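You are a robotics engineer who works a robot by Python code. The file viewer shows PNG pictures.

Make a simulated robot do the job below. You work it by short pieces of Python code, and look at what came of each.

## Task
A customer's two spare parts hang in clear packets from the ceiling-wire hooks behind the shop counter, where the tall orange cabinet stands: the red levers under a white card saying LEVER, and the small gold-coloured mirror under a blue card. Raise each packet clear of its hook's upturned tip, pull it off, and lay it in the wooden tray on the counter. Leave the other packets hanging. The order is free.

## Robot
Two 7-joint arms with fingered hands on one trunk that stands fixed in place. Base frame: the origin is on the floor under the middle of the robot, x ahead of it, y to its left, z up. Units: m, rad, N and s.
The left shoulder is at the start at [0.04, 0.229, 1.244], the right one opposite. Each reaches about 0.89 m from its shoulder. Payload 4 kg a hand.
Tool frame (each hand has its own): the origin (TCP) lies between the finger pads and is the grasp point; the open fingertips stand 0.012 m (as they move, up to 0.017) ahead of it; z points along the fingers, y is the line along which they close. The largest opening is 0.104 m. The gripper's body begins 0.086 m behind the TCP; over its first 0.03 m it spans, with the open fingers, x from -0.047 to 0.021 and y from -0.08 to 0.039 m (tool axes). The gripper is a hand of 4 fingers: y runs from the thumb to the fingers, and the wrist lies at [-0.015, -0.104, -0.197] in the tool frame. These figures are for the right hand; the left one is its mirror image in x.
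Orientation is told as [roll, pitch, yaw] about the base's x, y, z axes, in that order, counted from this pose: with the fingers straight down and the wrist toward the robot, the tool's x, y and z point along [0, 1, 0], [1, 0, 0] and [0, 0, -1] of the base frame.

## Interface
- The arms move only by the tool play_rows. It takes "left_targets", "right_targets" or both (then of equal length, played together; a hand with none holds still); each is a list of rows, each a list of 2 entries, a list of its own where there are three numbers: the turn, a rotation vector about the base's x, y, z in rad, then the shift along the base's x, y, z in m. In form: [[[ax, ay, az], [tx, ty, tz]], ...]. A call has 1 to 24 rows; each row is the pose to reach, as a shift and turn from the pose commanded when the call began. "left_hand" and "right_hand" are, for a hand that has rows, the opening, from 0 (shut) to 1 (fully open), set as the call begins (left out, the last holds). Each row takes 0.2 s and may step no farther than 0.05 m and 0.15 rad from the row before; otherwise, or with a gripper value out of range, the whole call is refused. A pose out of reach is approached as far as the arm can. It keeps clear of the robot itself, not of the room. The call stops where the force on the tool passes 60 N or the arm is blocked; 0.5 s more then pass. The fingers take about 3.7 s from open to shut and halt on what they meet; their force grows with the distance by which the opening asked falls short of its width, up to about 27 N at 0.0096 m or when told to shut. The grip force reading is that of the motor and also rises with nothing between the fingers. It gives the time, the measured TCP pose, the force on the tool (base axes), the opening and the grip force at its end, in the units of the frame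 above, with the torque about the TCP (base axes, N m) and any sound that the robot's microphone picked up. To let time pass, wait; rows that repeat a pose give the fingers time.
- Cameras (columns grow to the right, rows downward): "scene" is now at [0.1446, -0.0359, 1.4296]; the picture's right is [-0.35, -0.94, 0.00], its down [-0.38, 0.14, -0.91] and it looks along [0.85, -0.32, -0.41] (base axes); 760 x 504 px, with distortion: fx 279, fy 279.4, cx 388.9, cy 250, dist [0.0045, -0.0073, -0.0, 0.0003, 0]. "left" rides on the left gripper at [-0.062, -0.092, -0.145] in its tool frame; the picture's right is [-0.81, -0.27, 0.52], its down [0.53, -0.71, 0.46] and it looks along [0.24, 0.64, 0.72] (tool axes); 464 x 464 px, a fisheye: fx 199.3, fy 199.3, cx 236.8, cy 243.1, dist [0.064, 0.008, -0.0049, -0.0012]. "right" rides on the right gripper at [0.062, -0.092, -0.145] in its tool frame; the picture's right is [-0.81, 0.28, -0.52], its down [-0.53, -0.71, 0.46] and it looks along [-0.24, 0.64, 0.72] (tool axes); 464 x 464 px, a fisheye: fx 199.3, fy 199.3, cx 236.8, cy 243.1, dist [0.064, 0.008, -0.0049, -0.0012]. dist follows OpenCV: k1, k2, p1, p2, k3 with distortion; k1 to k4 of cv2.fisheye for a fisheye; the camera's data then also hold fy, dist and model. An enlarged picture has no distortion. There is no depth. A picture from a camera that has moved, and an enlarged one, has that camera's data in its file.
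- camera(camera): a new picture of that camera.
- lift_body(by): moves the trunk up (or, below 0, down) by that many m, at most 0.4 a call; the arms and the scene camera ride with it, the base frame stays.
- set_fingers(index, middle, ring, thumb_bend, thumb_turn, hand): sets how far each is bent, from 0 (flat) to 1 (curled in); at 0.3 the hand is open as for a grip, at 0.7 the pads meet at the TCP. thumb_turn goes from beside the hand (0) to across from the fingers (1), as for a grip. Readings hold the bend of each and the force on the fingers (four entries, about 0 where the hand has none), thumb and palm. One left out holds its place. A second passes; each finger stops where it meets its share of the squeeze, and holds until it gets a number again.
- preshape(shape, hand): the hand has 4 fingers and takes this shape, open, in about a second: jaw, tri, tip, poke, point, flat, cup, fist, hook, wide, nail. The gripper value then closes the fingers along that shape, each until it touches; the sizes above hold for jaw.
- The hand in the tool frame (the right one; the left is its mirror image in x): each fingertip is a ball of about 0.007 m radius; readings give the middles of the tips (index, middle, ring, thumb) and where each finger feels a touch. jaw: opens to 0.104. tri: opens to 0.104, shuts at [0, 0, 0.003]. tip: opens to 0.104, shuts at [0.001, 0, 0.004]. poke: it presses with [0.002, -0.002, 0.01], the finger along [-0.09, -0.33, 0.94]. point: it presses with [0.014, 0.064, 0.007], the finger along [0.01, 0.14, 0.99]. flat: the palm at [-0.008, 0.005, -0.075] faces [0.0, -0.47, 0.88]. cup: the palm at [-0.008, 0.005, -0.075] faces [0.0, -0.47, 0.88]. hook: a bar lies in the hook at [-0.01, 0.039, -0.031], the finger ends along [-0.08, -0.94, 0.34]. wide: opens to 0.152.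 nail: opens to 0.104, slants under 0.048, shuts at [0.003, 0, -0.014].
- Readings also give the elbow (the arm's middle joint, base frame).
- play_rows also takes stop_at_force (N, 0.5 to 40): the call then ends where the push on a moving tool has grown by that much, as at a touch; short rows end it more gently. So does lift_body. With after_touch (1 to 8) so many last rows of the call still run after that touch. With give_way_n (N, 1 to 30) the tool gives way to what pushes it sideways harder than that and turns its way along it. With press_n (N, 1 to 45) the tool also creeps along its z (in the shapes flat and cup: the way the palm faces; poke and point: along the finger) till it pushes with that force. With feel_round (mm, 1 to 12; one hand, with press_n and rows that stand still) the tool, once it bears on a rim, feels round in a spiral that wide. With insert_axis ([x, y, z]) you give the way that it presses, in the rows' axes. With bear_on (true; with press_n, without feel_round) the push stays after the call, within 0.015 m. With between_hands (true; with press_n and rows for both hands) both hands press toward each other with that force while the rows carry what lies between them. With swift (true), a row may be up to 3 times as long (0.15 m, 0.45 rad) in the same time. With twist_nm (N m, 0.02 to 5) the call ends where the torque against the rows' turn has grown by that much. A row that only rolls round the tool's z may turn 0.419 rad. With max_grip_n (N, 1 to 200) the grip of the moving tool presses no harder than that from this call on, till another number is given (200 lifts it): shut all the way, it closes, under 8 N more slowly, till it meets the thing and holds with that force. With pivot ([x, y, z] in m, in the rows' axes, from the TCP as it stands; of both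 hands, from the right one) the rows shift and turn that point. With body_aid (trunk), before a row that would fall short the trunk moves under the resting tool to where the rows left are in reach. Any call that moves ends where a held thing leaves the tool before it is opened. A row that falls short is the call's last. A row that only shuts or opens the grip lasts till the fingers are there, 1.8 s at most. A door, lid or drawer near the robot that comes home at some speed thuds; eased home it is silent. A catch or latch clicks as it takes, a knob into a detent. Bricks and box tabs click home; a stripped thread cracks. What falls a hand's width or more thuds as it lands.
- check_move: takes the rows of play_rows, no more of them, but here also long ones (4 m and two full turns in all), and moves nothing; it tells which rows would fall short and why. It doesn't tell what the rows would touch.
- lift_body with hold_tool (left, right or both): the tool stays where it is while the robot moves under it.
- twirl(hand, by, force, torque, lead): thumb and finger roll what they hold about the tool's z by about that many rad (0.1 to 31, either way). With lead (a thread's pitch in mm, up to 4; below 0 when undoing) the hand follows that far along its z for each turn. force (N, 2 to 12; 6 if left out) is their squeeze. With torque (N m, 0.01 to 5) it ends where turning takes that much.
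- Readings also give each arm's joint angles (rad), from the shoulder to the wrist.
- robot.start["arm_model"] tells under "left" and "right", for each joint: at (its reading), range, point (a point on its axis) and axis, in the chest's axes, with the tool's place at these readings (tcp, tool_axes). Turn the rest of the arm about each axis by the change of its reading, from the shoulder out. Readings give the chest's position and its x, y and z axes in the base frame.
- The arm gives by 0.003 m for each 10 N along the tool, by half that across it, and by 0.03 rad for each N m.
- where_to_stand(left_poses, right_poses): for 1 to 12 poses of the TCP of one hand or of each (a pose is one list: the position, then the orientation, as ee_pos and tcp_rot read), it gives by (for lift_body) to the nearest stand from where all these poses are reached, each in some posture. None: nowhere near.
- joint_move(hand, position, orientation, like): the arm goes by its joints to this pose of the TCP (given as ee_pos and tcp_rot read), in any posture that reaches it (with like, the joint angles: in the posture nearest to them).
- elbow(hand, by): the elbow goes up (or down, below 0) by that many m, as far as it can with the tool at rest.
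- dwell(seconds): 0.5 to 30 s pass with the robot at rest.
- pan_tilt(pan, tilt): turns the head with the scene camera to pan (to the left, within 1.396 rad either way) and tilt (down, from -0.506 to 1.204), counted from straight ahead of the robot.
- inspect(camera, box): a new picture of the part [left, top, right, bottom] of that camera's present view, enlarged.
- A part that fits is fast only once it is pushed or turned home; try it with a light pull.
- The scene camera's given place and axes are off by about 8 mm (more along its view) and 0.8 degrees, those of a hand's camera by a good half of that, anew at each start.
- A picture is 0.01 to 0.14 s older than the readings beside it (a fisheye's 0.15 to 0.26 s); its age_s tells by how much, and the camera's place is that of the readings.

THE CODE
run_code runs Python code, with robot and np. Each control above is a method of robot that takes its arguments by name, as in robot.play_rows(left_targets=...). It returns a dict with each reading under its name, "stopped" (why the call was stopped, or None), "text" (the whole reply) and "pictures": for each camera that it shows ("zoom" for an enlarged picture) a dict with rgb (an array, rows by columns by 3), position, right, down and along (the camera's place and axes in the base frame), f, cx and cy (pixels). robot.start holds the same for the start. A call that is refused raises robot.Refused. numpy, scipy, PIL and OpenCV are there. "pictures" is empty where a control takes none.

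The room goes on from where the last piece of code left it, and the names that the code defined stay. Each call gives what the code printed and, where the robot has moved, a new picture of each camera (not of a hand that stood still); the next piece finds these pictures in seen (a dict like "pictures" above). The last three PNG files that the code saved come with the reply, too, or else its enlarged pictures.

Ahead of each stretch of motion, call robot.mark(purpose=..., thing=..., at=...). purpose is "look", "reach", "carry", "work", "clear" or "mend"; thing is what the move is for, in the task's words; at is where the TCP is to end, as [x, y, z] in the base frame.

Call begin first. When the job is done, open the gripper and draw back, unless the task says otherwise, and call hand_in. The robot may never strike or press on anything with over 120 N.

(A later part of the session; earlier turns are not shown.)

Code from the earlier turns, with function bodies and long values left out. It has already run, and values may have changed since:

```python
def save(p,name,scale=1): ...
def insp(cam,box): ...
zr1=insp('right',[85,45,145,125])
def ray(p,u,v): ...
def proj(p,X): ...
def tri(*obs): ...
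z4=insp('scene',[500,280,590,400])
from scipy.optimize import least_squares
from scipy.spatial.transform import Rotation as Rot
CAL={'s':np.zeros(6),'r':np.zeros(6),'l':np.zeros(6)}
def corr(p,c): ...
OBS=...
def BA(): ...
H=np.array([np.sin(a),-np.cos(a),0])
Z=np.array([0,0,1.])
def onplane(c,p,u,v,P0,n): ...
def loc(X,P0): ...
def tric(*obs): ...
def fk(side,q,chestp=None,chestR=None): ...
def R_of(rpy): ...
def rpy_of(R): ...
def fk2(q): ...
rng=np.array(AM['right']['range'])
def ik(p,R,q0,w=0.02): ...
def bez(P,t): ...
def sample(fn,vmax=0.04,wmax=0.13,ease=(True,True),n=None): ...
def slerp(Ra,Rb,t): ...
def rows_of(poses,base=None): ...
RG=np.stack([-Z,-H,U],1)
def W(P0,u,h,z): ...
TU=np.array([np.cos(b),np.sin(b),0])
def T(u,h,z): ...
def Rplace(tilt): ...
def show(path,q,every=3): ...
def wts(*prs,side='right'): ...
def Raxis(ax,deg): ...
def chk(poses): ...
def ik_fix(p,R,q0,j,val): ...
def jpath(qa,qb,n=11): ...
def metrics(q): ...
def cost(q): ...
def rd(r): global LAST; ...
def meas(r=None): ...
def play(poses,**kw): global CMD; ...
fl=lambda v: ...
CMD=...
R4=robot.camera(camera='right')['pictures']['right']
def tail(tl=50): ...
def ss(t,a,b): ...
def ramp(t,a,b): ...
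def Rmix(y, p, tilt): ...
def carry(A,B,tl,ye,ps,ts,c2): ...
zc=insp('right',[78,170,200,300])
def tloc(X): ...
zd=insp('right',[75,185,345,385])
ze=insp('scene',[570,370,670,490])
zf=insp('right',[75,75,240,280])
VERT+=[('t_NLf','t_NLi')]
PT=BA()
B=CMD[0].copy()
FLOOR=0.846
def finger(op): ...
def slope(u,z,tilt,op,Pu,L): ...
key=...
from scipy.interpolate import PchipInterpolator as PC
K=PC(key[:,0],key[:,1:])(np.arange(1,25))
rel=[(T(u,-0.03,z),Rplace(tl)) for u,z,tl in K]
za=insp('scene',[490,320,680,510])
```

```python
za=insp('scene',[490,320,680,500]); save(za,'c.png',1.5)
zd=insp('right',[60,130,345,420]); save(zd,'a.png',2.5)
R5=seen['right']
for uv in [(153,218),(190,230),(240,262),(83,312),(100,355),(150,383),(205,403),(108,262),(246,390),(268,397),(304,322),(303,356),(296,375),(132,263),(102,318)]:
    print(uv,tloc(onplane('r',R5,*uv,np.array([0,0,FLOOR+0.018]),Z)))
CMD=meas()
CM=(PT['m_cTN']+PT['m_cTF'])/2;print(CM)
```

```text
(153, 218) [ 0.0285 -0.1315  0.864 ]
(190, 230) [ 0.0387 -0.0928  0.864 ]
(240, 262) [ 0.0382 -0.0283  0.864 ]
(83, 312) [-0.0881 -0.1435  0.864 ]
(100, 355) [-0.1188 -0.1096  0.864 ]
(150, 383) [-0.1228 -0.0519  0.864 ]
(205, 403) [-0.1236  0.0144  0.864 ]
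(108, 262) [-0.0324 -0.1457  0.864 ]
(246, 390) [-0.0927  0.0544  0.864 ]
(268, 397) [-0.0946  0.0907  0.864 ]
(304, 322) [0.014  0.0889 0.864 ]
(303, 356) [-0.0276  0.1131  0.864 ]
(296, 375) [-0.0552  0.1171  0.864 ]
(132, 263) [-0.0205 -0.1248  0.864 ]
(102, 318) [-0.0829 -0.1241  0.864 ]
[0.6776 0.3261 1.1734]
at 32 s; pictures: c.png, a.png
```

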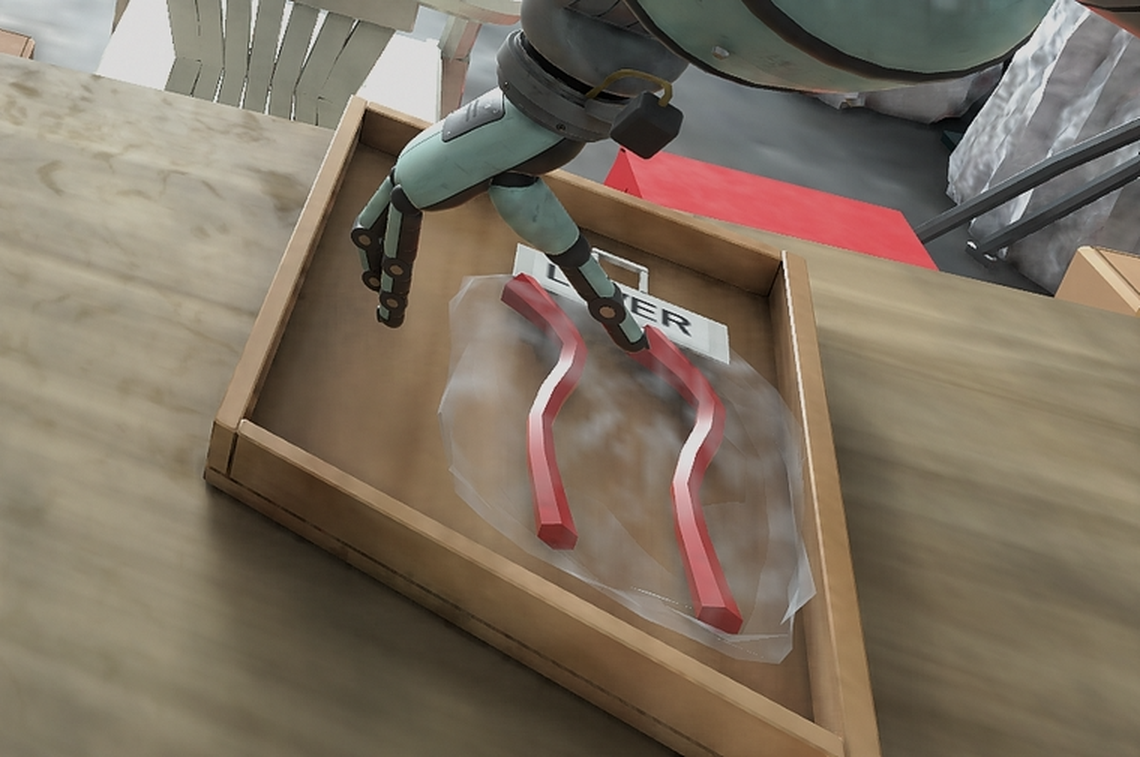

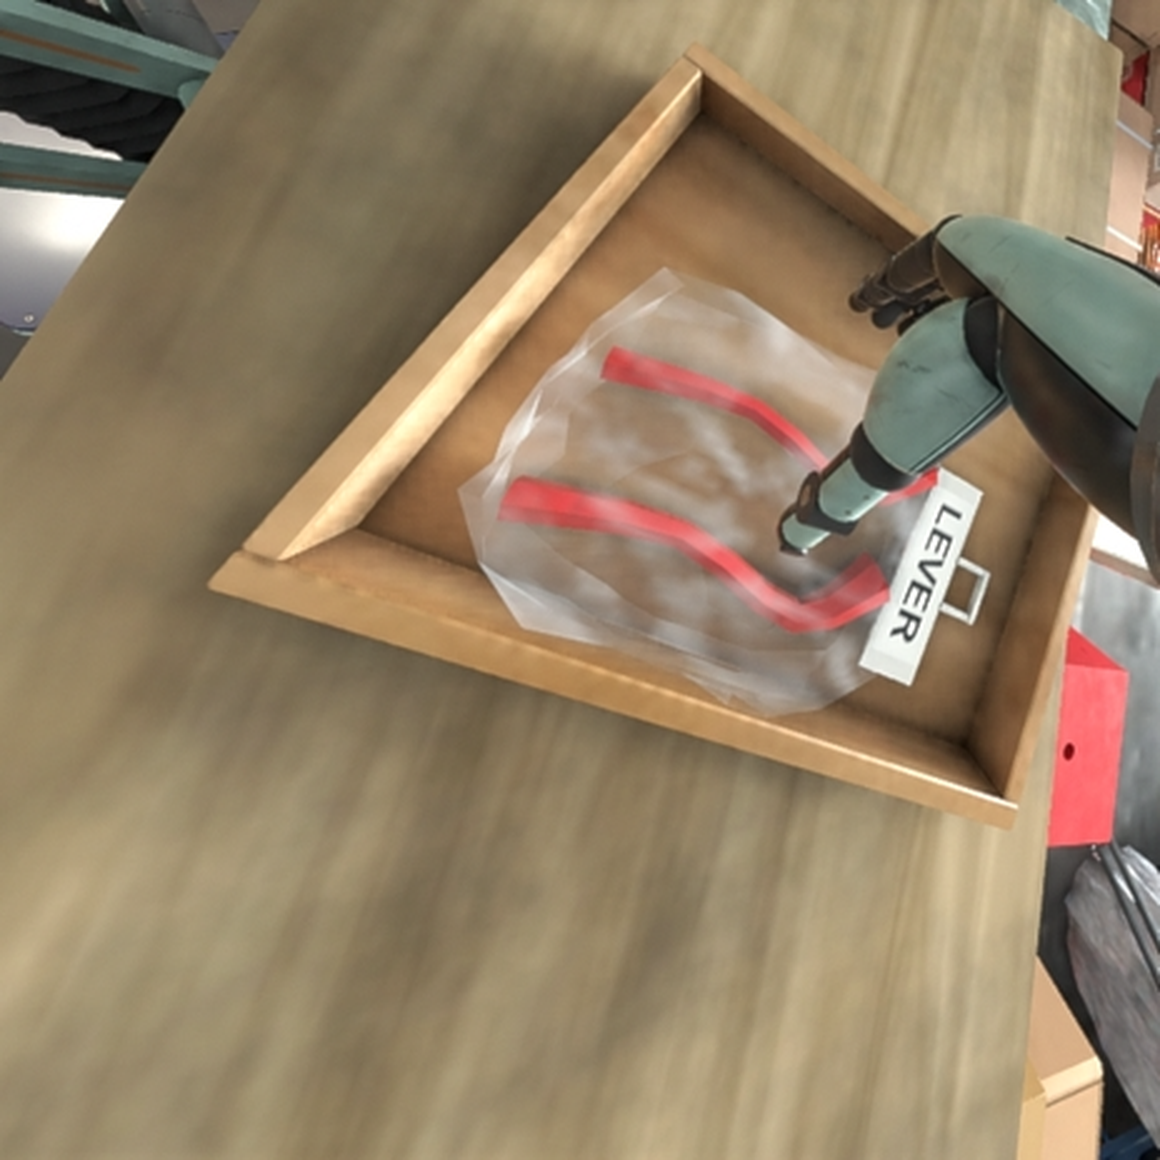

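```python
WR=np.array([-0.015,-0.104,-0.197]);ES=np.array([0.056,-0.575,1.243])
c0,Rc=CMD
PRE_M=W(CM,-0.125,0.0,1.085)
qn=np.array(LAST['right_joint angles'])
for M1,y,p,tl in [((0.44,-0.50,1.06),0.85,0.65,0),((0.42,-0.50,1.05),0.85,0.65,0),((0.44,-0.52,1.04),0.9,0.55,0),((0.46,-0.52,1.02),0.9,0.5,0),((0.46,-0.5,1.0),0.9,0.5,-10),((0.44,-0.48,1.0),0.8,0.6,-10),((0.48,-0.5,1.04),0.8,0.4,0),((0.45,-0.5,1.0),0.9,0.8,-30),((0.45,-0.5,1.0),0.7,0.8,-30)]:
    M1=np.array(M1);R1=Rmix(y,p,tl);w=M1+R1@WR
    f1=lambda t:(bez([c0,c0+0.1*Z,M1+0.08*np.array([0,-1,0]),M1],t),slerp(Rc,R1,t))
    f2=lambda t:(bez([M1,M1+np.array([0.08,0.15,0.02]),PRE_M+0.2*H,PRE_M],t),slerp(R1,RG,t/0.8))
    s1=[f1(t) for t in np.linspace(0,1,9)[1:]];s2=[f2(t) for t in np.linspace(0,1,15)[1:]]
    q=qn
    for pp,RR in s1: q,_,_=ik(pp,RR,q)
    print(M1,y,p,tl,'wrist',w.round(2),np.linalg.norm(w-ES).round(3),q.round(2),chk(s1+s2).split('\n')[0][:120])
```

```text
[ 0.44 -0.5   1.06] 0.85 0.65 0 wrist [ 0.3  -0.51  1.24] 0.256 [ 0.12  2.23 -0.67  2.14  2.65 -0.01 -1.47] right hand would fall short: row 17, 18, 19, 20, 21, 22 (row 17: joint 1, 2 at its end (1 is at the shoulder); short by 
[ 0.42 -0.5   1.05] 0.85 0.65 0 wrist [ 0.28 -0.51  1.23] 0.237 [ 0.19  2.22 -0.77  2.19  2.64  0.01 -1.52] right hand would fall short: row 17, 18, 19, 20, 21, 22 (row 17: joint 1, 2 at its end (1 is at the shoulder); short by 
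[ 0.44 -0.52  1.04] 0.9 0.55 0 wrist [ 0.29 -0.49  1.2 ] 0.247 [ 0.    2.24 -0.71  2.2   2.61  0.31 -1.49] right hand would fall short: row 17, 18, 19, 20, 21, 22 (row 17: joint 1, 2 at its end (1 is at the shoulder); short by 
[ 0.46 -0.52  1.02] 0.9 0.5 0 wrist [ 0.3  -0.49  1.17] 0.268 [-0.18  2.22 -0.61  2.18  2.6   0.47 -1.52] right hand would fall short: row 17, 18, 19, 20, 21, 22 (row 17: joint 1, 2 at its end (1 is at the shoulder); short by 
[ 0.46 -0.5   1.  ] 0.9 0.5 -10 wrist [ 0.28 -0.5   1.14] 0.262 [ 0.18  1.95 -0.85  2.15  2.41  0.34 -1.62] right hand would fall short: row 16, 17, 18, 19, 20, 21, 22 (row 16: joint 1, 2 at its end (1 is at the shoulder); short
[ 0.44 -0.48  1.  ] 0.8 0.6 -10 wrist [ 0.28 -0.52  1.15] 0.249 [ 0.65  1.9  -1.16  2.11  2.66 -0.06 -1.92] right hand would fall short: row 16, 17, 18, 19, 20, 21, 22 (row 16: joint 1, 2 at its end (1 is at the shoulder); short
[ 0.48 -0.5   1.04] 0.8 0.4 0 wrist [ 0.3  -0.48  1.17] 0.272 [-0.11  2.15 -0.61  2.2   2.48  0.5  -1.66] right hand would fall short: row 17, 18, 19, 20, 21, 22 (row 17: joint 1, 2 at its end (1 is at the shoulder); short by 
[ 0.45 -0.5   1.  ] 0.9 0.8 -30 wrist [ 0.29 -0.6   1.12] 0.266 [ 1.67  1.84 -2.01  1.81  2.85 -0.52 -1.93] right hand would fall short: row 11, 12, 13, 14, 15, 16, 17, 18, 19, 20, 21, 22 (row 11: joint 3, 5 at its end (1 is at 
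[ 0.45 -0.5   1.  ] 0.7 0.8 -30 wrist [ 0.33 -0.65  1.12] 0.309 [ 1.91  1.72 -2.21  1.55  2.85 -0.95 -2.04] every row is in reach
at 32 s; pictures: scene
```

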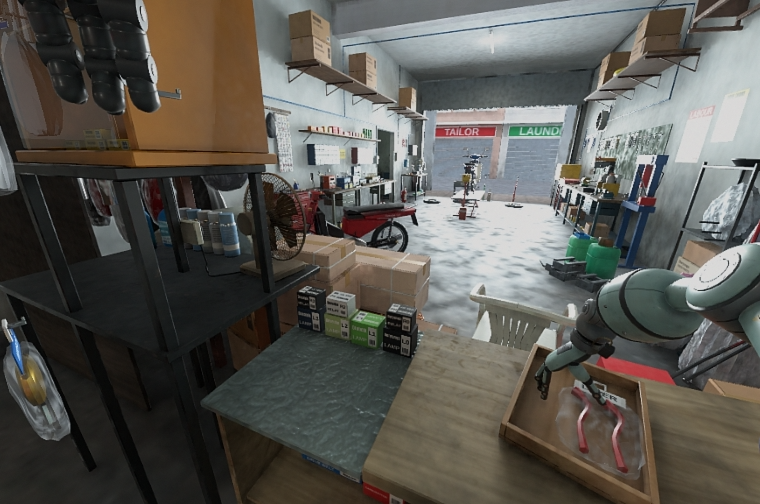

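```python
def ik_el(p,R,q0,ez):
    def f(q):
        pp,RR,pts=fk2(q)
        return np.concatenate([(pp-p)*10,Rot.from_matrix(RR@R.T).as_rotvec()*2,[3*(pts[3,2]-ez)],0.005*(q-q0)])
    s=least_squares(f,np.clip(q0,rng[:,0]+.011,rng[:,1]-.011),bounds=(rng[:,0]+.01,rng[:,1]-.01))
    return s.x,np.linalg.norm(s.fun[:6])
for M1,y,p,tl in [((0.40,-0.45,1.08),0.75,0.8,10),((0.40,-0.40,1.09),0.7,0.75,10)]:
    M1=np.array(M1);R1=Rmix(y,p,tl);w=M1+R1@WR
    f1=lambda t:(bez([c0,c0+0.1*Z,M1+0.1*np.array([0,-1,0]),M1],t),slerp(Rc,R1,t))
    f2=lambda t:(bez([M1,M1+np.array([0.12,0.12,0.0]),PRE_M+0.2*H,PRE_M],t),slerp(R1,RG,t/0.8))
    s1=[f1(t) for t in np.linspace(0,1,9)[1:]];s2=[f2(t) for t in np.linspace(0,1,15)[1:]]
    print(M1,'wrist',w.round(2),np.linalg.norm(w-ES).round(3),chk(s1).split('\n')[0])
    q=show(s1,qn,4)
    for ez in np.linspace(fk2(q)[2][3,2],1.26,7)[1:]:
        q,e=ik_el(M1,R1,q,ez);print('  el',q.round(2),round(e,3),fk2(q)[2][3].round(3))
    q=show(s2,q,3)
```

```text
[ 0.4  -0.45  1.08] wrist [ 0.32 -0.47  1.29] 0.284 every row is in reach
0 [ 0.4433 -0.6539  0.9333] [-0.86  2.1  -0.08  1.16  2.78 -0.78 -1.29] 0.0 0.0 elbow [ 0.21 -0.53  1.33] wrist [ 0.43 -0.67  1.16]
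4 [ 0.4143 -0.56    1.0484] [-0.12  2.26 -0.53  1.78  2.72 -0.57 -1.34] 0.0 0.0 elbow [ 0.11 -0.5   1.45] wrist [ 0.36 -0.58  1.26]
7 [ 0.4  -0.45  1.08] [ 0.05  2.4  -0.54  2.18  2.69 -0.31 -1.33] 0.0 0.0 elbow [ 0.07 -0.47  1.49] wrist [ 0.32 -0.47  1.29]
  el [ 0.18  2.25 -0.53  2.18  2.23 -0.43 -0.93] 0.0 [ 0.048 -0.505  1.451]
  el [ 0.31  2.13 -0.54  2.18  2.01 -0.57 -0.76] 0.0 [ 0.032 -0.529  1.412]
  el [ 0.45  2.02 -0.59  2.18  1.88 -0.7  -0.67] 0.0 [ 0.022 -0.547  1.374]
  el [ 0.65  1.92 -0.69  2.18  1.78 -0.83 -0.62] 0.0 [ 0.017 -0.559  1.336]
  el [ 0.94  1.83 -0.89  2.18  1.71 -0.96 -0.59] 0.0 [ 0.015 -0.568  1.298]
  el [ 1.39  1.77 -1.27  2.18  1.65 -1.09 -0.58] 0.0 [ 0.017 -0.572  1.26 ]
0 [ 0.4261 -0.4199  1.0801] [ 1.39  1.74 -1.29  2.21  1.6  -0.95 -0.62] 0.0 0.0 elbow [ 0.03 -0.57  1.26] wrist [ 0.32 -0.45  1.28]
3 [ 0.5044 -0.2864  1.081 ] [ 1.33  1.49 -1.35  2.29  1.2  -0.6  -0.52] 0.0 0.0 elbow [ 0.11 -0.57  1.23] wrist [ 0.36 -0.36  1.23]
6 [ 0.5692 -0.1135  1.0825] [ 1.15  1.04 -1.29  2.18  0.61 -0.45 -0.4 ] 0.0 0.0 elbow [ 0.24 -0.51  1.17] wrist [ 0.41 -0.24  1.17]
9 [0.6032 0.0665 1.084 ] [ 1.11  0.58 -1.35  1.84  0.34 -0.18 -0.6 ] 0.0 0.0 elbow [ 0.33 -0.39  1.11] wrist [ 0.47 -0.11  1.12]
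12 [0.5891 0.221  1.0849] [ 1.09  0.2  -1.36  1.56  0.22 -0.13 -0.71] 0.0 0.0 elbow [ 0.36 -0.27  1.09] wrist [0.47 0.03 1.1 ]
13 [0.5707 0.2613 1.085 ] [ 1.05  0.09 -1.34  1.53  0.17 -0.2  -0.72] 0.0 0.0 elbow [ 0.36 -0.23  1.07] wrist [0.46 0.07 1.1 ]
[ 0.4  -0.4   1.09] wrist [ 0.31 -0.42  1.29] 0.298 every row is in reach
0 [ 0.4433 -0.6518  0.9337] [-0.84  2.1  -0.09  1.18  2.78 -0.76 -1.3 ] 0.0 0.0 elbow [ 0.2  -0.53  1.33] wrist [ 0.43 -0.67  1.16]
4 [ 0.4143 -0.5258  1.0552] [-0.09  2.32 -0.53  1.91  2.7  -0.47 -1.33] 0.0 0.0 elbow [ 0.11 -0.49  1.46] wrist [ 0.35 -0.54  1.27]
7 [ 0.4  -0.4   1.09] [ 0.03  2.49 -0.47  2.32  2.68 -0.17 -1.31] 0.0 0.0 elbow [ 0.08 -0.45  1.51] wrist [ 0.31 -0.42  1.29]
  el [ 0.15  2.31 -0.44  2.32  2.01 -0.33 -0.7 ] 0.0 [ 0.052 -0.491  1.468]
  el [ 0.26  2.17 -0.44  2.32  1.81 -0.5  -0.55] 0.0 [ 0.037 -0.521  1.427]
  el [ 0.39  2.03 -0.47  2.32  1.71 -0.65 -0.5 ] 0.0 [ 0.029 -0.543  1.385]
  el [ 0.56  1.92 -0.56  2.32  1.65 -0.8  -0.47] 0.0 [ 0.025 -0.558  1.343]
  el [ 0.84  1.81 -0.75  2.32  1.59 -0.94 -0.46] 0.0 [ 0.025 -0.568  1.302]
  el [ 1.37  1.74 -1.21  2.32  1.55 -1.07 -0.46] 0.0 [ 0.03  -0.573  1.26 ]
0 [ 0.4261 -0.3706  1.0899] [ 1.36  1.69 -1.23  2.34  1.47 -0.95 -0.48] 0.0 0.0 elbow [ 0.05 -0.57  1.26] wrist [ 0.31 -0.4   1.28]
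3 [ 0.5044 -0.2463  1.089 ] [ 1.28  1.4  -1.28  2.35  1.04 -0.67 -0.39] 0.0 0.0 elbow [ 0.14 -0.56  1.23] wrist [ 0.35 -0.32  1.23]
6 [ 0.5692 -0.0885  1.0875] [ 1.14  0.97 -1.27  2.18  0.57 -0.5  -0.4 ] 0.0 0.0 elbow [ 0.26 -0.5   1.16] wrist [ 0.41 -0.22  1.17]
9 [0.6032 0.0764 1.086 ] [ 1.12  0.56 -1.35  1.83  0.33 -0.19 -0.6 ] 0.0 0.0 elbow [ 0.33 -0.39  1.11] wrist [ 0.47 -0.1   1.12]
12 [0.5891 0.2218 1.0851] [ 1.09  0.19 -1.36  1.56  0.21 -0.13 -0.7 ] 0.0 0.0 elbow [ 0.36 -0.27  1.09] wrist [0.47 0.03 1.1 ]
13 [0.5707 0.2613 1.085 ] [ 1.06  0.09 -1.34  1.53  0.17 -0.2  -0.72] 0.0 0.0 elbow [ 0.36 -0.23  1.08] wrist [0.46 0.07 1.1 ]
at 32 s; pictures: scene
```

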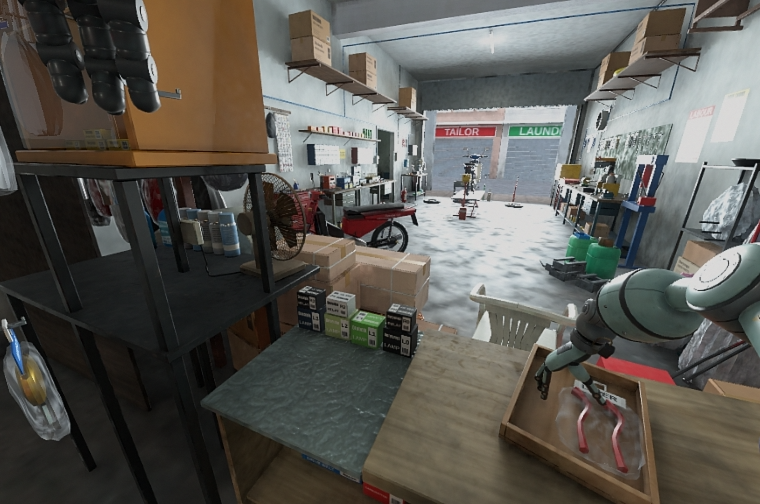

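```python
M1=np.array((0.40,-0.45,1.08));R1=Rmix(0.75,0.8,10)
pth=sample(lambda t:(bez([c0,c0+0.11*Z,M1+0.1*np.array([0,-1,0]),M1],t),slerp(Rc,R1,ramp(t,0.05,1))),0.042,0.13)
t=chk(pth);print(len(pth),t)
if t.startswith('every'):
    robot.mark(purpose='reach',thing='the packet with the gold-coloured mirror',at=fl(W(CM,-0.015,0,1.085)))
    r=play(pth)
    q=np.array(r['right_joint angles']);m=meas()
    ok=True
    for ez in np.linspace(fk2(q)[2][3,2],1.27,9)[1:]:
        q,e=ik_el(m[0],m[1],q,ez);print('  el',q.round(2),round(e,3),fk2(q)[2][3].round(3))
    if r['stopped'] is None and q[0]>0.6:
        r=robot.elbow(hand='right',by=round(1.27-r['right_elbow'][2],3));rd(r)
```

```text
10 every row is in reach
right fingertips at the last pose, as now bent (base frame): [[0.433, -0.405, 1.067], [0.447, -0.414, 1.071], [0.459, -0.423, 1.079], [0.363, -0.495, 1.089]]
t 34.7 stopped None pos [0.4013, -0.4494, 1.0801] rot [-0.322, 0.166, 0.858] F [-0.2, 0.1, -0.3] T [0.01, 0.02, -0.04] open 0.099 grip 0.0 ff [0.0, 0.1, 0.0, 0.0, 0.0, 0.1] q [0.314, 2.119, -0.541, 2.182, 1.981, -0.578, -0.728] elbow [0.0127, -0.5317, 1.4112] left [0.3141, 0.0196, 1.4653] [0.2, -0.3, -0.1] chest [0.0162, -0.0004, 1.2444]
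   right joints allow a turn about the tool's z of [0.175, -2.967]
  err [0.0013 0.0006 0.0001] [-0.002 -0.002 -0.006]
  el [ 0.37  2.07 -0.56  2.18  1.92 -0.64 -0.69] 0.0 [ 0.027 -0.539  1.392]
  el [ 0.45  2.02 -0.58  2.18  1.87 -0.7  -0.65] 0.0 [ 0.023 -0.547  1.375]
  el [ 0.53  1.97 -0.62  2.18  1.82 -0.76 -0.63] 0.0 [ 0.02  -0.553  1.357]
  el [ 0.62  1.92 -0.67  2.18  1.78 -0.82 -0.61] 0.0 [ 0.018 -0.558  1.34 ]
  el [ 0.73  1.88 -0.74  2.18  1.74 -0.88 -0.59] 0.0 [ 0.017 -0.563  1.322]
  el [ 0.87  1.84 -0.84  2.18  1.71 -0.94 -0.58] 0.0 [ 0.016 -0.567  1.305]
  el [ 1.04  1.81 -0.97  2.18  1.68 -0.99 -0.57] 0.0 [ 0.017 -0.569  1.287]
  el [ 1.25  1.78 -1.14  2.18  1.65 -1.05 -0.57] 0.0 [ 0.018 -0.571  1.27 ]
t 36.9 stopped None pos [0.4012, -0.4496, 1.0809] rot [-0.323, 0.167, 0.869] F [-0.6, -0.4, 0.5] T [0.01, 0.01, 0.0] open 0.099 grip 0.2 ff [0.0, 0.0, 0.1, 0.0, 0.1, 0.0] q [1.21, 1.785, -1.107, 2.178, 1.665, -1.047, -0.579] elbow [0.0049, -0.5722, 1.2744] left [0.3143, 0.0198, 1.4653] [-0.2, 0.0, 0.1] chest [0.0159, 0.0006, 1.2432]
at 37 s; pictures: scene, right
```

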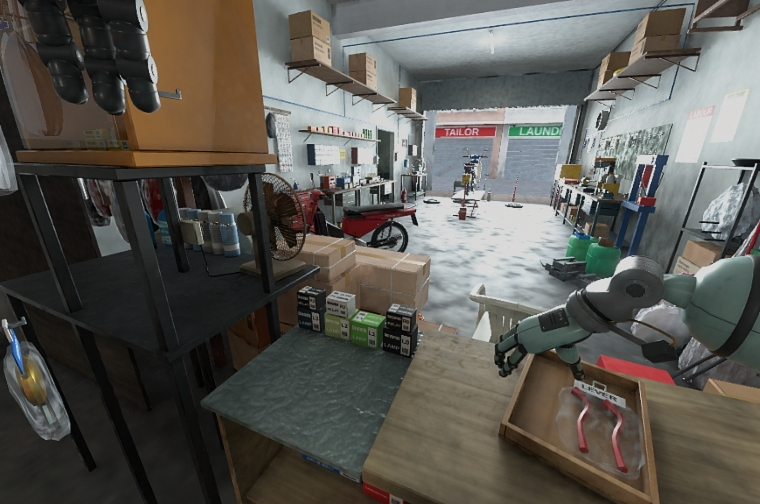

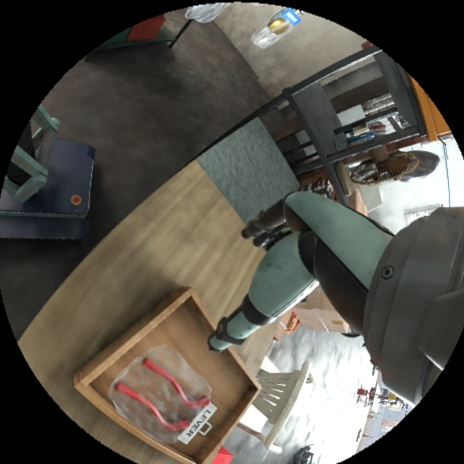

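```python
CMD=[M1.copy(),R1.copy()]
yN,e1=tric(('s',z4,238/1.5,560/1.5),('r',zr1,192/2,893/2),('r',R4,413/2,170/2))
yF,e2=tric(('s',z4,155/1.5,300/1.5),('r',zr1,204/2,778/2),('r',R4,392/2,258/2))
print(yN,e1,yF,e2,loc(yN,CM),loc(yF,CM))
d=(yF-yN);d[2]=0;d/=np.linalg.norm(d);n=np.array([d[1],-d[0],0])
for uv in [(220,150),(235,70),(290,70),(360,100),(300,232)]: print(loc(onplane('r',R4,uv[0]/2,uv[1]/2,yN,n),CM))
a=np.radians(30.5);U=np.array([np.cos(a),np.sin(a),0]);H=np.array([np.sin(a),-np.cos(a),0]);RGM=np.stack([-Z,-H,U],1)
PRE_M=W(CM,-0.108,0.0,1.075);GM=W(CM,-0.018,0,1.075)
f2=lambda t:(bez([M1,M1+np.array([0.13,0.14,0.0]),PRE_M+0.17*H-0.025*U,PRE_M],t),slerp(R1,RGM,ramp(t,0,0.8)))
pth=sample(f2,0.044,0.13);print(len(pth))
print([loc(p,CM).round(3).tolist() for p,R in pth[-8:]])
print(chk(pth+[(GM,RGM),(GM+0.012*Z,RGM),(GM+0.012*Z+0.04*H,RGM)]))
```

```text
[0.416  0.2731 1.1781] [0.0036, 0.0038, 0.0074] [0.4869 0.3482 1.1851] [0.0014, 0.0021, 0.0013] [-0.2512 -0.0902  1.1781] [-0.1517 -0.1177  1.1851]
[-0.164  -0.1143  0.9297]
[-0.2669 -0.0859  0.9482]
[-0.2886 -0.0799  1.0197]
[-0.2908 -0.0793  1.1014]
[-0.1112 -0.1289  1.0638]
21
[[-0.218, 0.205, 1.076], [-0.193, 0.172, 1.076], [-0.169, 0.137, 1.076], [-0.147, 0.101, 1.075], [-0.128, 0.064, 1.075], [-0.116, 0.033, 1.075], [-0.11, 0.01, 1.075], [-0.108, -0.0, 1.075]]
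every row is in reach
right fingertips at the last pose, as now bent (base frame): [[0.656, 0.333, 1.082], [0.656, 0.335, 1.099], [0.653, 0.333, 1.115], [0.714, 0.232, 1.088]]
at 37 s; pictures: scene
```

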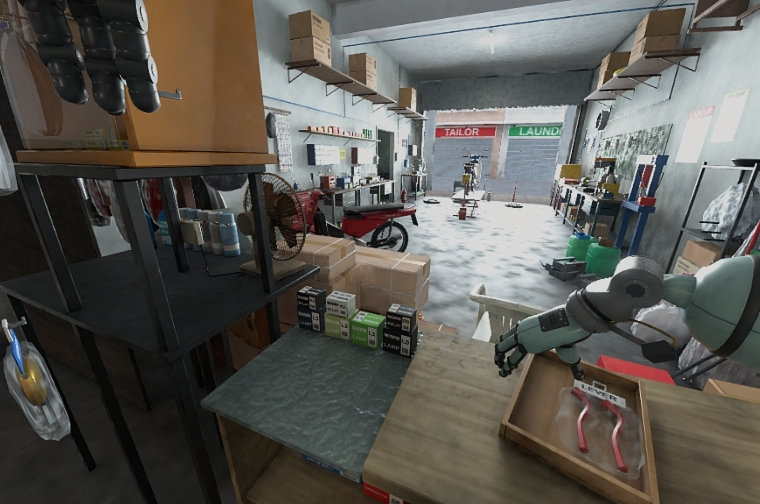

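```python
PRE_M=W(CM,-0.105,0.005,1.075)
pth=sample(f2,0.044,0.13)
robot.mark(purpose='look',thing='the packet with the gold-coloured mirror and its neighbour',at=fl(CMD[0]))
r=robot.pan_tilt(pan=-0.24,tilt=0.5)
robot.mark(purpose='reach',thing='the packet with the gold-coloured mirror',at=fl(GM))
r=play(pth,right_hand=0.76)
zg=insp('right',[130,215,320,370]); save(zg,'a.png',2)
S6=robot.camera(camera='scene')['pictures']['scene']
hk=proj(corr(S6,CAL['s']),CM+0.01*Z)[0];print(hk)
zh=insp('scene',[int(hk[0]-32),int(hk[1]-22),int(hk[0]+32),int(hk[1]+42)]); save(zh,'c.png',1.5)
for n in ('m_cTN','m_cBN','m_cTF','m_tiptop','m_tipbot'): print(n,proj(corr(zg,CAL['r']),PT[n])*2,proj(corr(zh,CAL['s']),PT[n])*1.5)
```

```text
t 43.2 stopped None pos [0.5913, 0.2684, 1.0761] rot [-1.573, 0.0, 2.1] F [-0.2, 0.4, 0.0] T [0.04, 0.0, 0.0] open 0.0777 grip 0.1 ff [0.1, 0.0, 0.1, 0.0, 0.0, 0.0] q [1.038, 0.045, -1.316, 1.424, 0.278, -0.15, -0.862] elbow [0.3432, -0.2158, 1.0718] left [0.3142, 0.02, 1.4653] [0.0, -0.5, 0.5] chest [0.0163, 0.0008, 1.2431]
   right joints allow a turn about the tool's z of [1.571, -2.443]
  err [ 0.0016 -0.0001  0.0011] [ 0.001 -0.002 -0.003]
[124.0918 236.1355]
m_cTN [[712.9887 551.2704]] [[641.8242 459.0695]]
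m_cBN [[620.5384 500.7837]] [[753.5851 666.9393]]
m_cTF [[524.9657 590.5714]] [[571.2562 201.8502]]
m_tiptop [[655.9738 661.2725]] [[682.5885 120.8164]]
m_tipbot [[629.9029 652.3831]] [[727.8086 187.7214]]
at 43 s; pictures: scene, right, a.png, c.png
```

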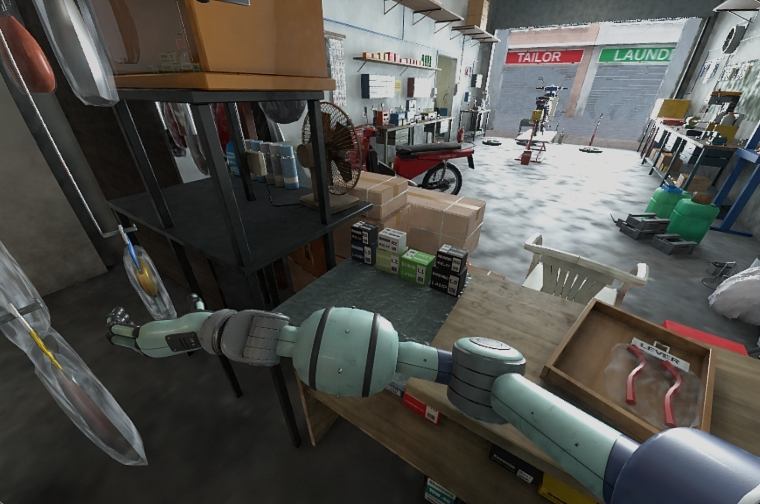

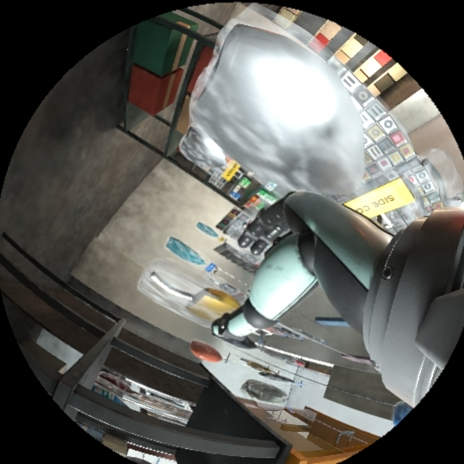

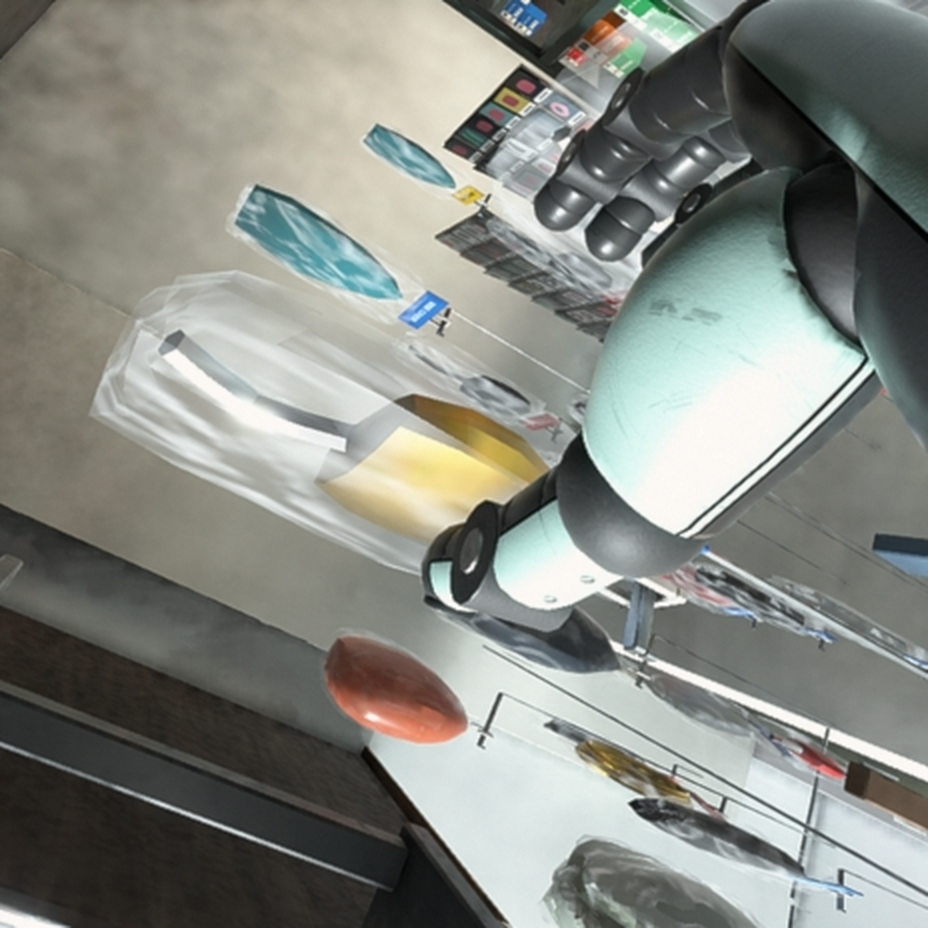

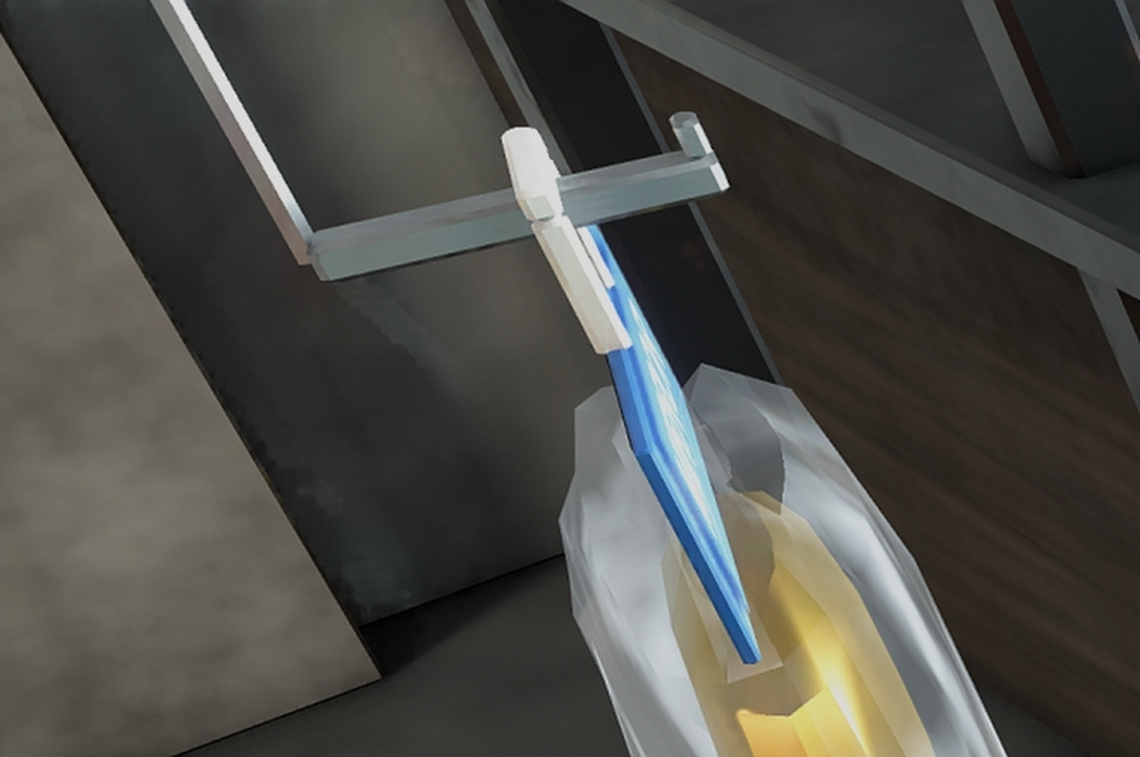

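```python
GM=W(CM,-0.015,-0.001,1.073)
c0=CMD[0].copy()
pth=sample(lambda t:(bez([c0,W(CM,-0.075,-0.001,1.073),GM],t),RGM),vmax=0.022)
t=chk(pth);print(t)
if t.startswith('every'):
    r=play(pth,right_hand=0.68)
    if r['stopped'] is None and np.linalg.norm(r['right_contact_force'])<2.5 and np.linalg.norm(meas()[0]-GM)<0.004:
        r=play([(GM,RGM)]*2,right_hand=0.0,max_grip_n=15)
def hookzoom():
    global zh,zi
    zh=insp('scene',[int(hk[0]-32),int(hk[1]-26),int(hk[0]+32),int(hk[1]+38)]); save(zh,'c.png',1.5)
    zi=insp('right',[270,305,330,365]); save(zi,'b.png',2)
hookzoom()
```

```text
every row is in reach
right fingertips at the last pose, as now bent (base frame): [[0.645, 0.36, 1.068], [0.644, 0.361, 1.085], [0.64, 0.359, 1.101], [0.691, 0.28, 1.074]]
t 45.7 stopped None pos [0.6646, 0.3175, 1.0733] rot [-1.576, 0.0, 2.11] F [0.8, 1.0, -0.2] T [-0.01, -0.02, -0.01] open 0.0701 grip 0.0 ff [0.1, 0.0, 0.1, 0.0, 0.1, 0.1] q [1.237, -0.201, -1.487, 0.85, 0.374, 0.173, -0.74] elbow [0.3523, -0.1283, 1.137] left [0.3142, 0.0199, 1.4653] [0.1, 0.1, -0.1] chest [0.0164, 0.0007, 1.243]
   right joints allow a turn about the tool's z of [0.524, -0.698]
  err [ 0.0004 -0.0018  0.0003] [ 0.003 -0.004  0.007]
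t 48.0 stopped None pos [0.6641, 0.3186, 1.0719] rot [-1.576, 0.0, 2.11] F [0.2, 0.8, 0.3] T [-0.03, -0.03, 0.0] open 0.0303 grip 15.0 ff [7.5, 4.5, 2.3, 0.1, 13.9, 0.0] q [1.239, -0.202, -1.491, 0.843, 0.374, 0.176, -0.737] elbow [0.3539, -0.1316, 1.1385] left [0.3141, 0.02, 1.4653] [0.5, -0.6, 0.3] chest [0.0163, 0.0008, 1.2431]
   left_mean force [0.08, 0.11, -0.01]
   right_mean force [-0.08, 0.17, 0.12]
   right_touch [[0.0056, 0.0165, 0.0037], [-0.0114, 0.0162, 0.0043], [-0.0281, 0.0166, -0.0003], [0.0002, -0.02, 0.0037]]
   right joints allow a turn about the tool's z of [0.524, -0.698]
  err [-0.0001 -0.0007 -0.0011] [ 0.003 -0.004  0.007]
at 48 s; pictures: scene, right, c.png, b.png
```

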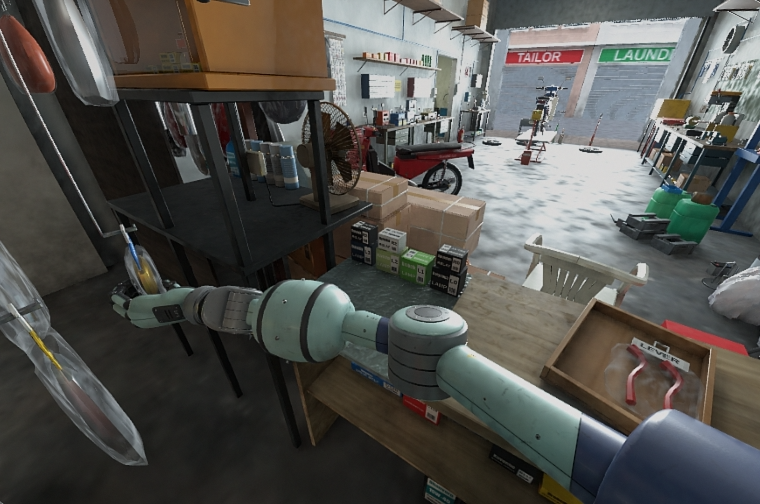

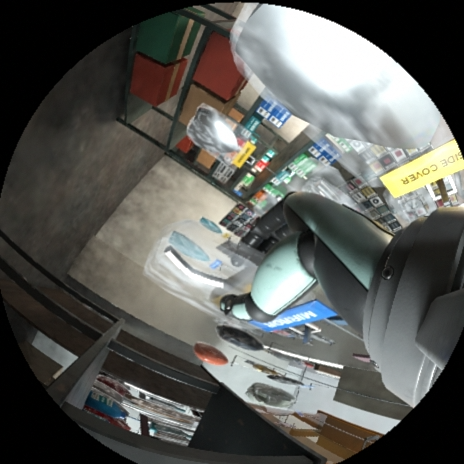

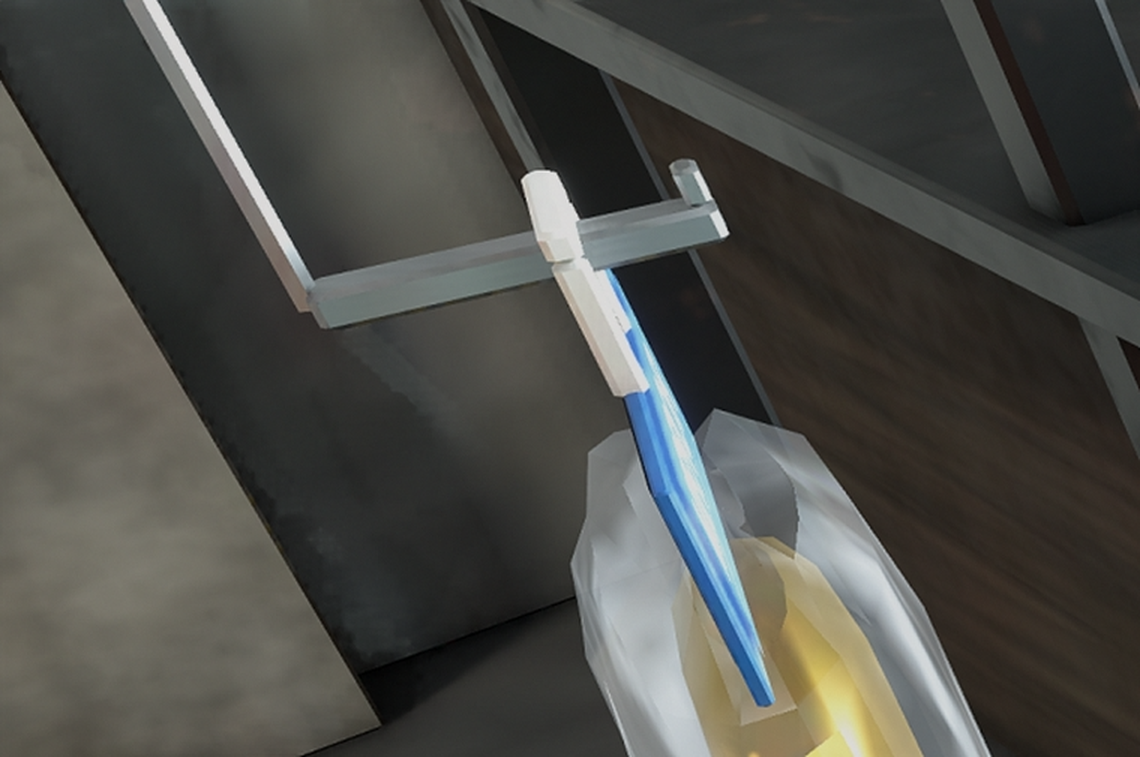

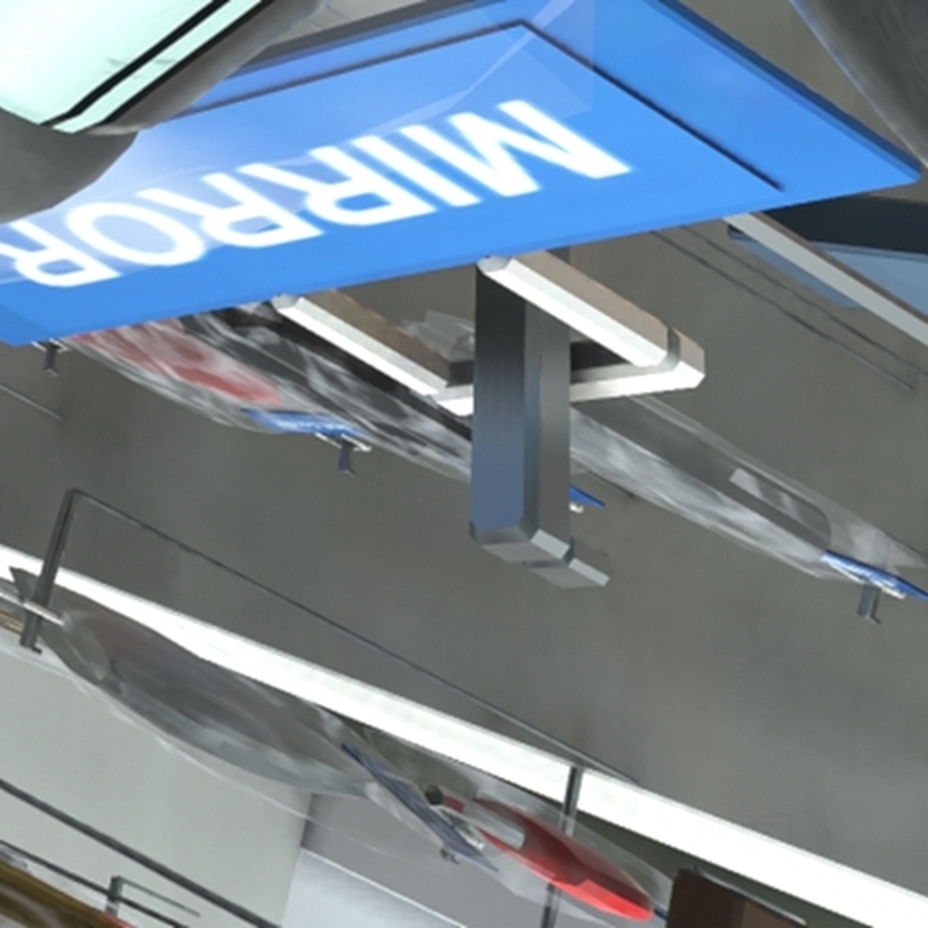

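```python
OFFM=GM+0.0112*Z-0.001*U
robot.mark(purpose='work',thing='the mirror packet, raised clear of the hook tip and pulled off',at=fl(OFFM+0.032*H))
r=play([(GM+(OFFM-GM)*k,RGM) for k in (0.28,0.72,1.0)])
hookzoom()
```

```text
t 48.9 stopped None pos [0.6636, 0.317, 1.0856] rot [-1.575, 0.0, 2.109] F [1.0, -0.2, -1.3] T [0.01, 0.01, -0.02] open 0.0294 grip 14.9 ff [7.7, 4.2, 1.7, 0.0, 13.8, 0.0] q [1.257, -0.19, -1.485, 0.881, 0.375, 0.145, -0.723] elbow [0.3569, -0.1325, 1.1399] left [0.3142, 0.0199, 1.4654] [0.3, 0.0, -0.5] chest [0.0164, 0.0007, 1.2431]
   right_touch [[0.006, 0.0155, 0.0039], [-0.0108, 0.0146, 0.0045], [-0.0277, 0.0147, 0.0002], [0.0014, -0.0204, 0.0029]]
   right joints allow a turn about the tool's z of [0.698, -0.698]
  err [ 0.0003 -0.0018  0.0014] [ 0.002 -0.004  0.006]
at 49 s; pictures: scene, right, c.png, b.png
```

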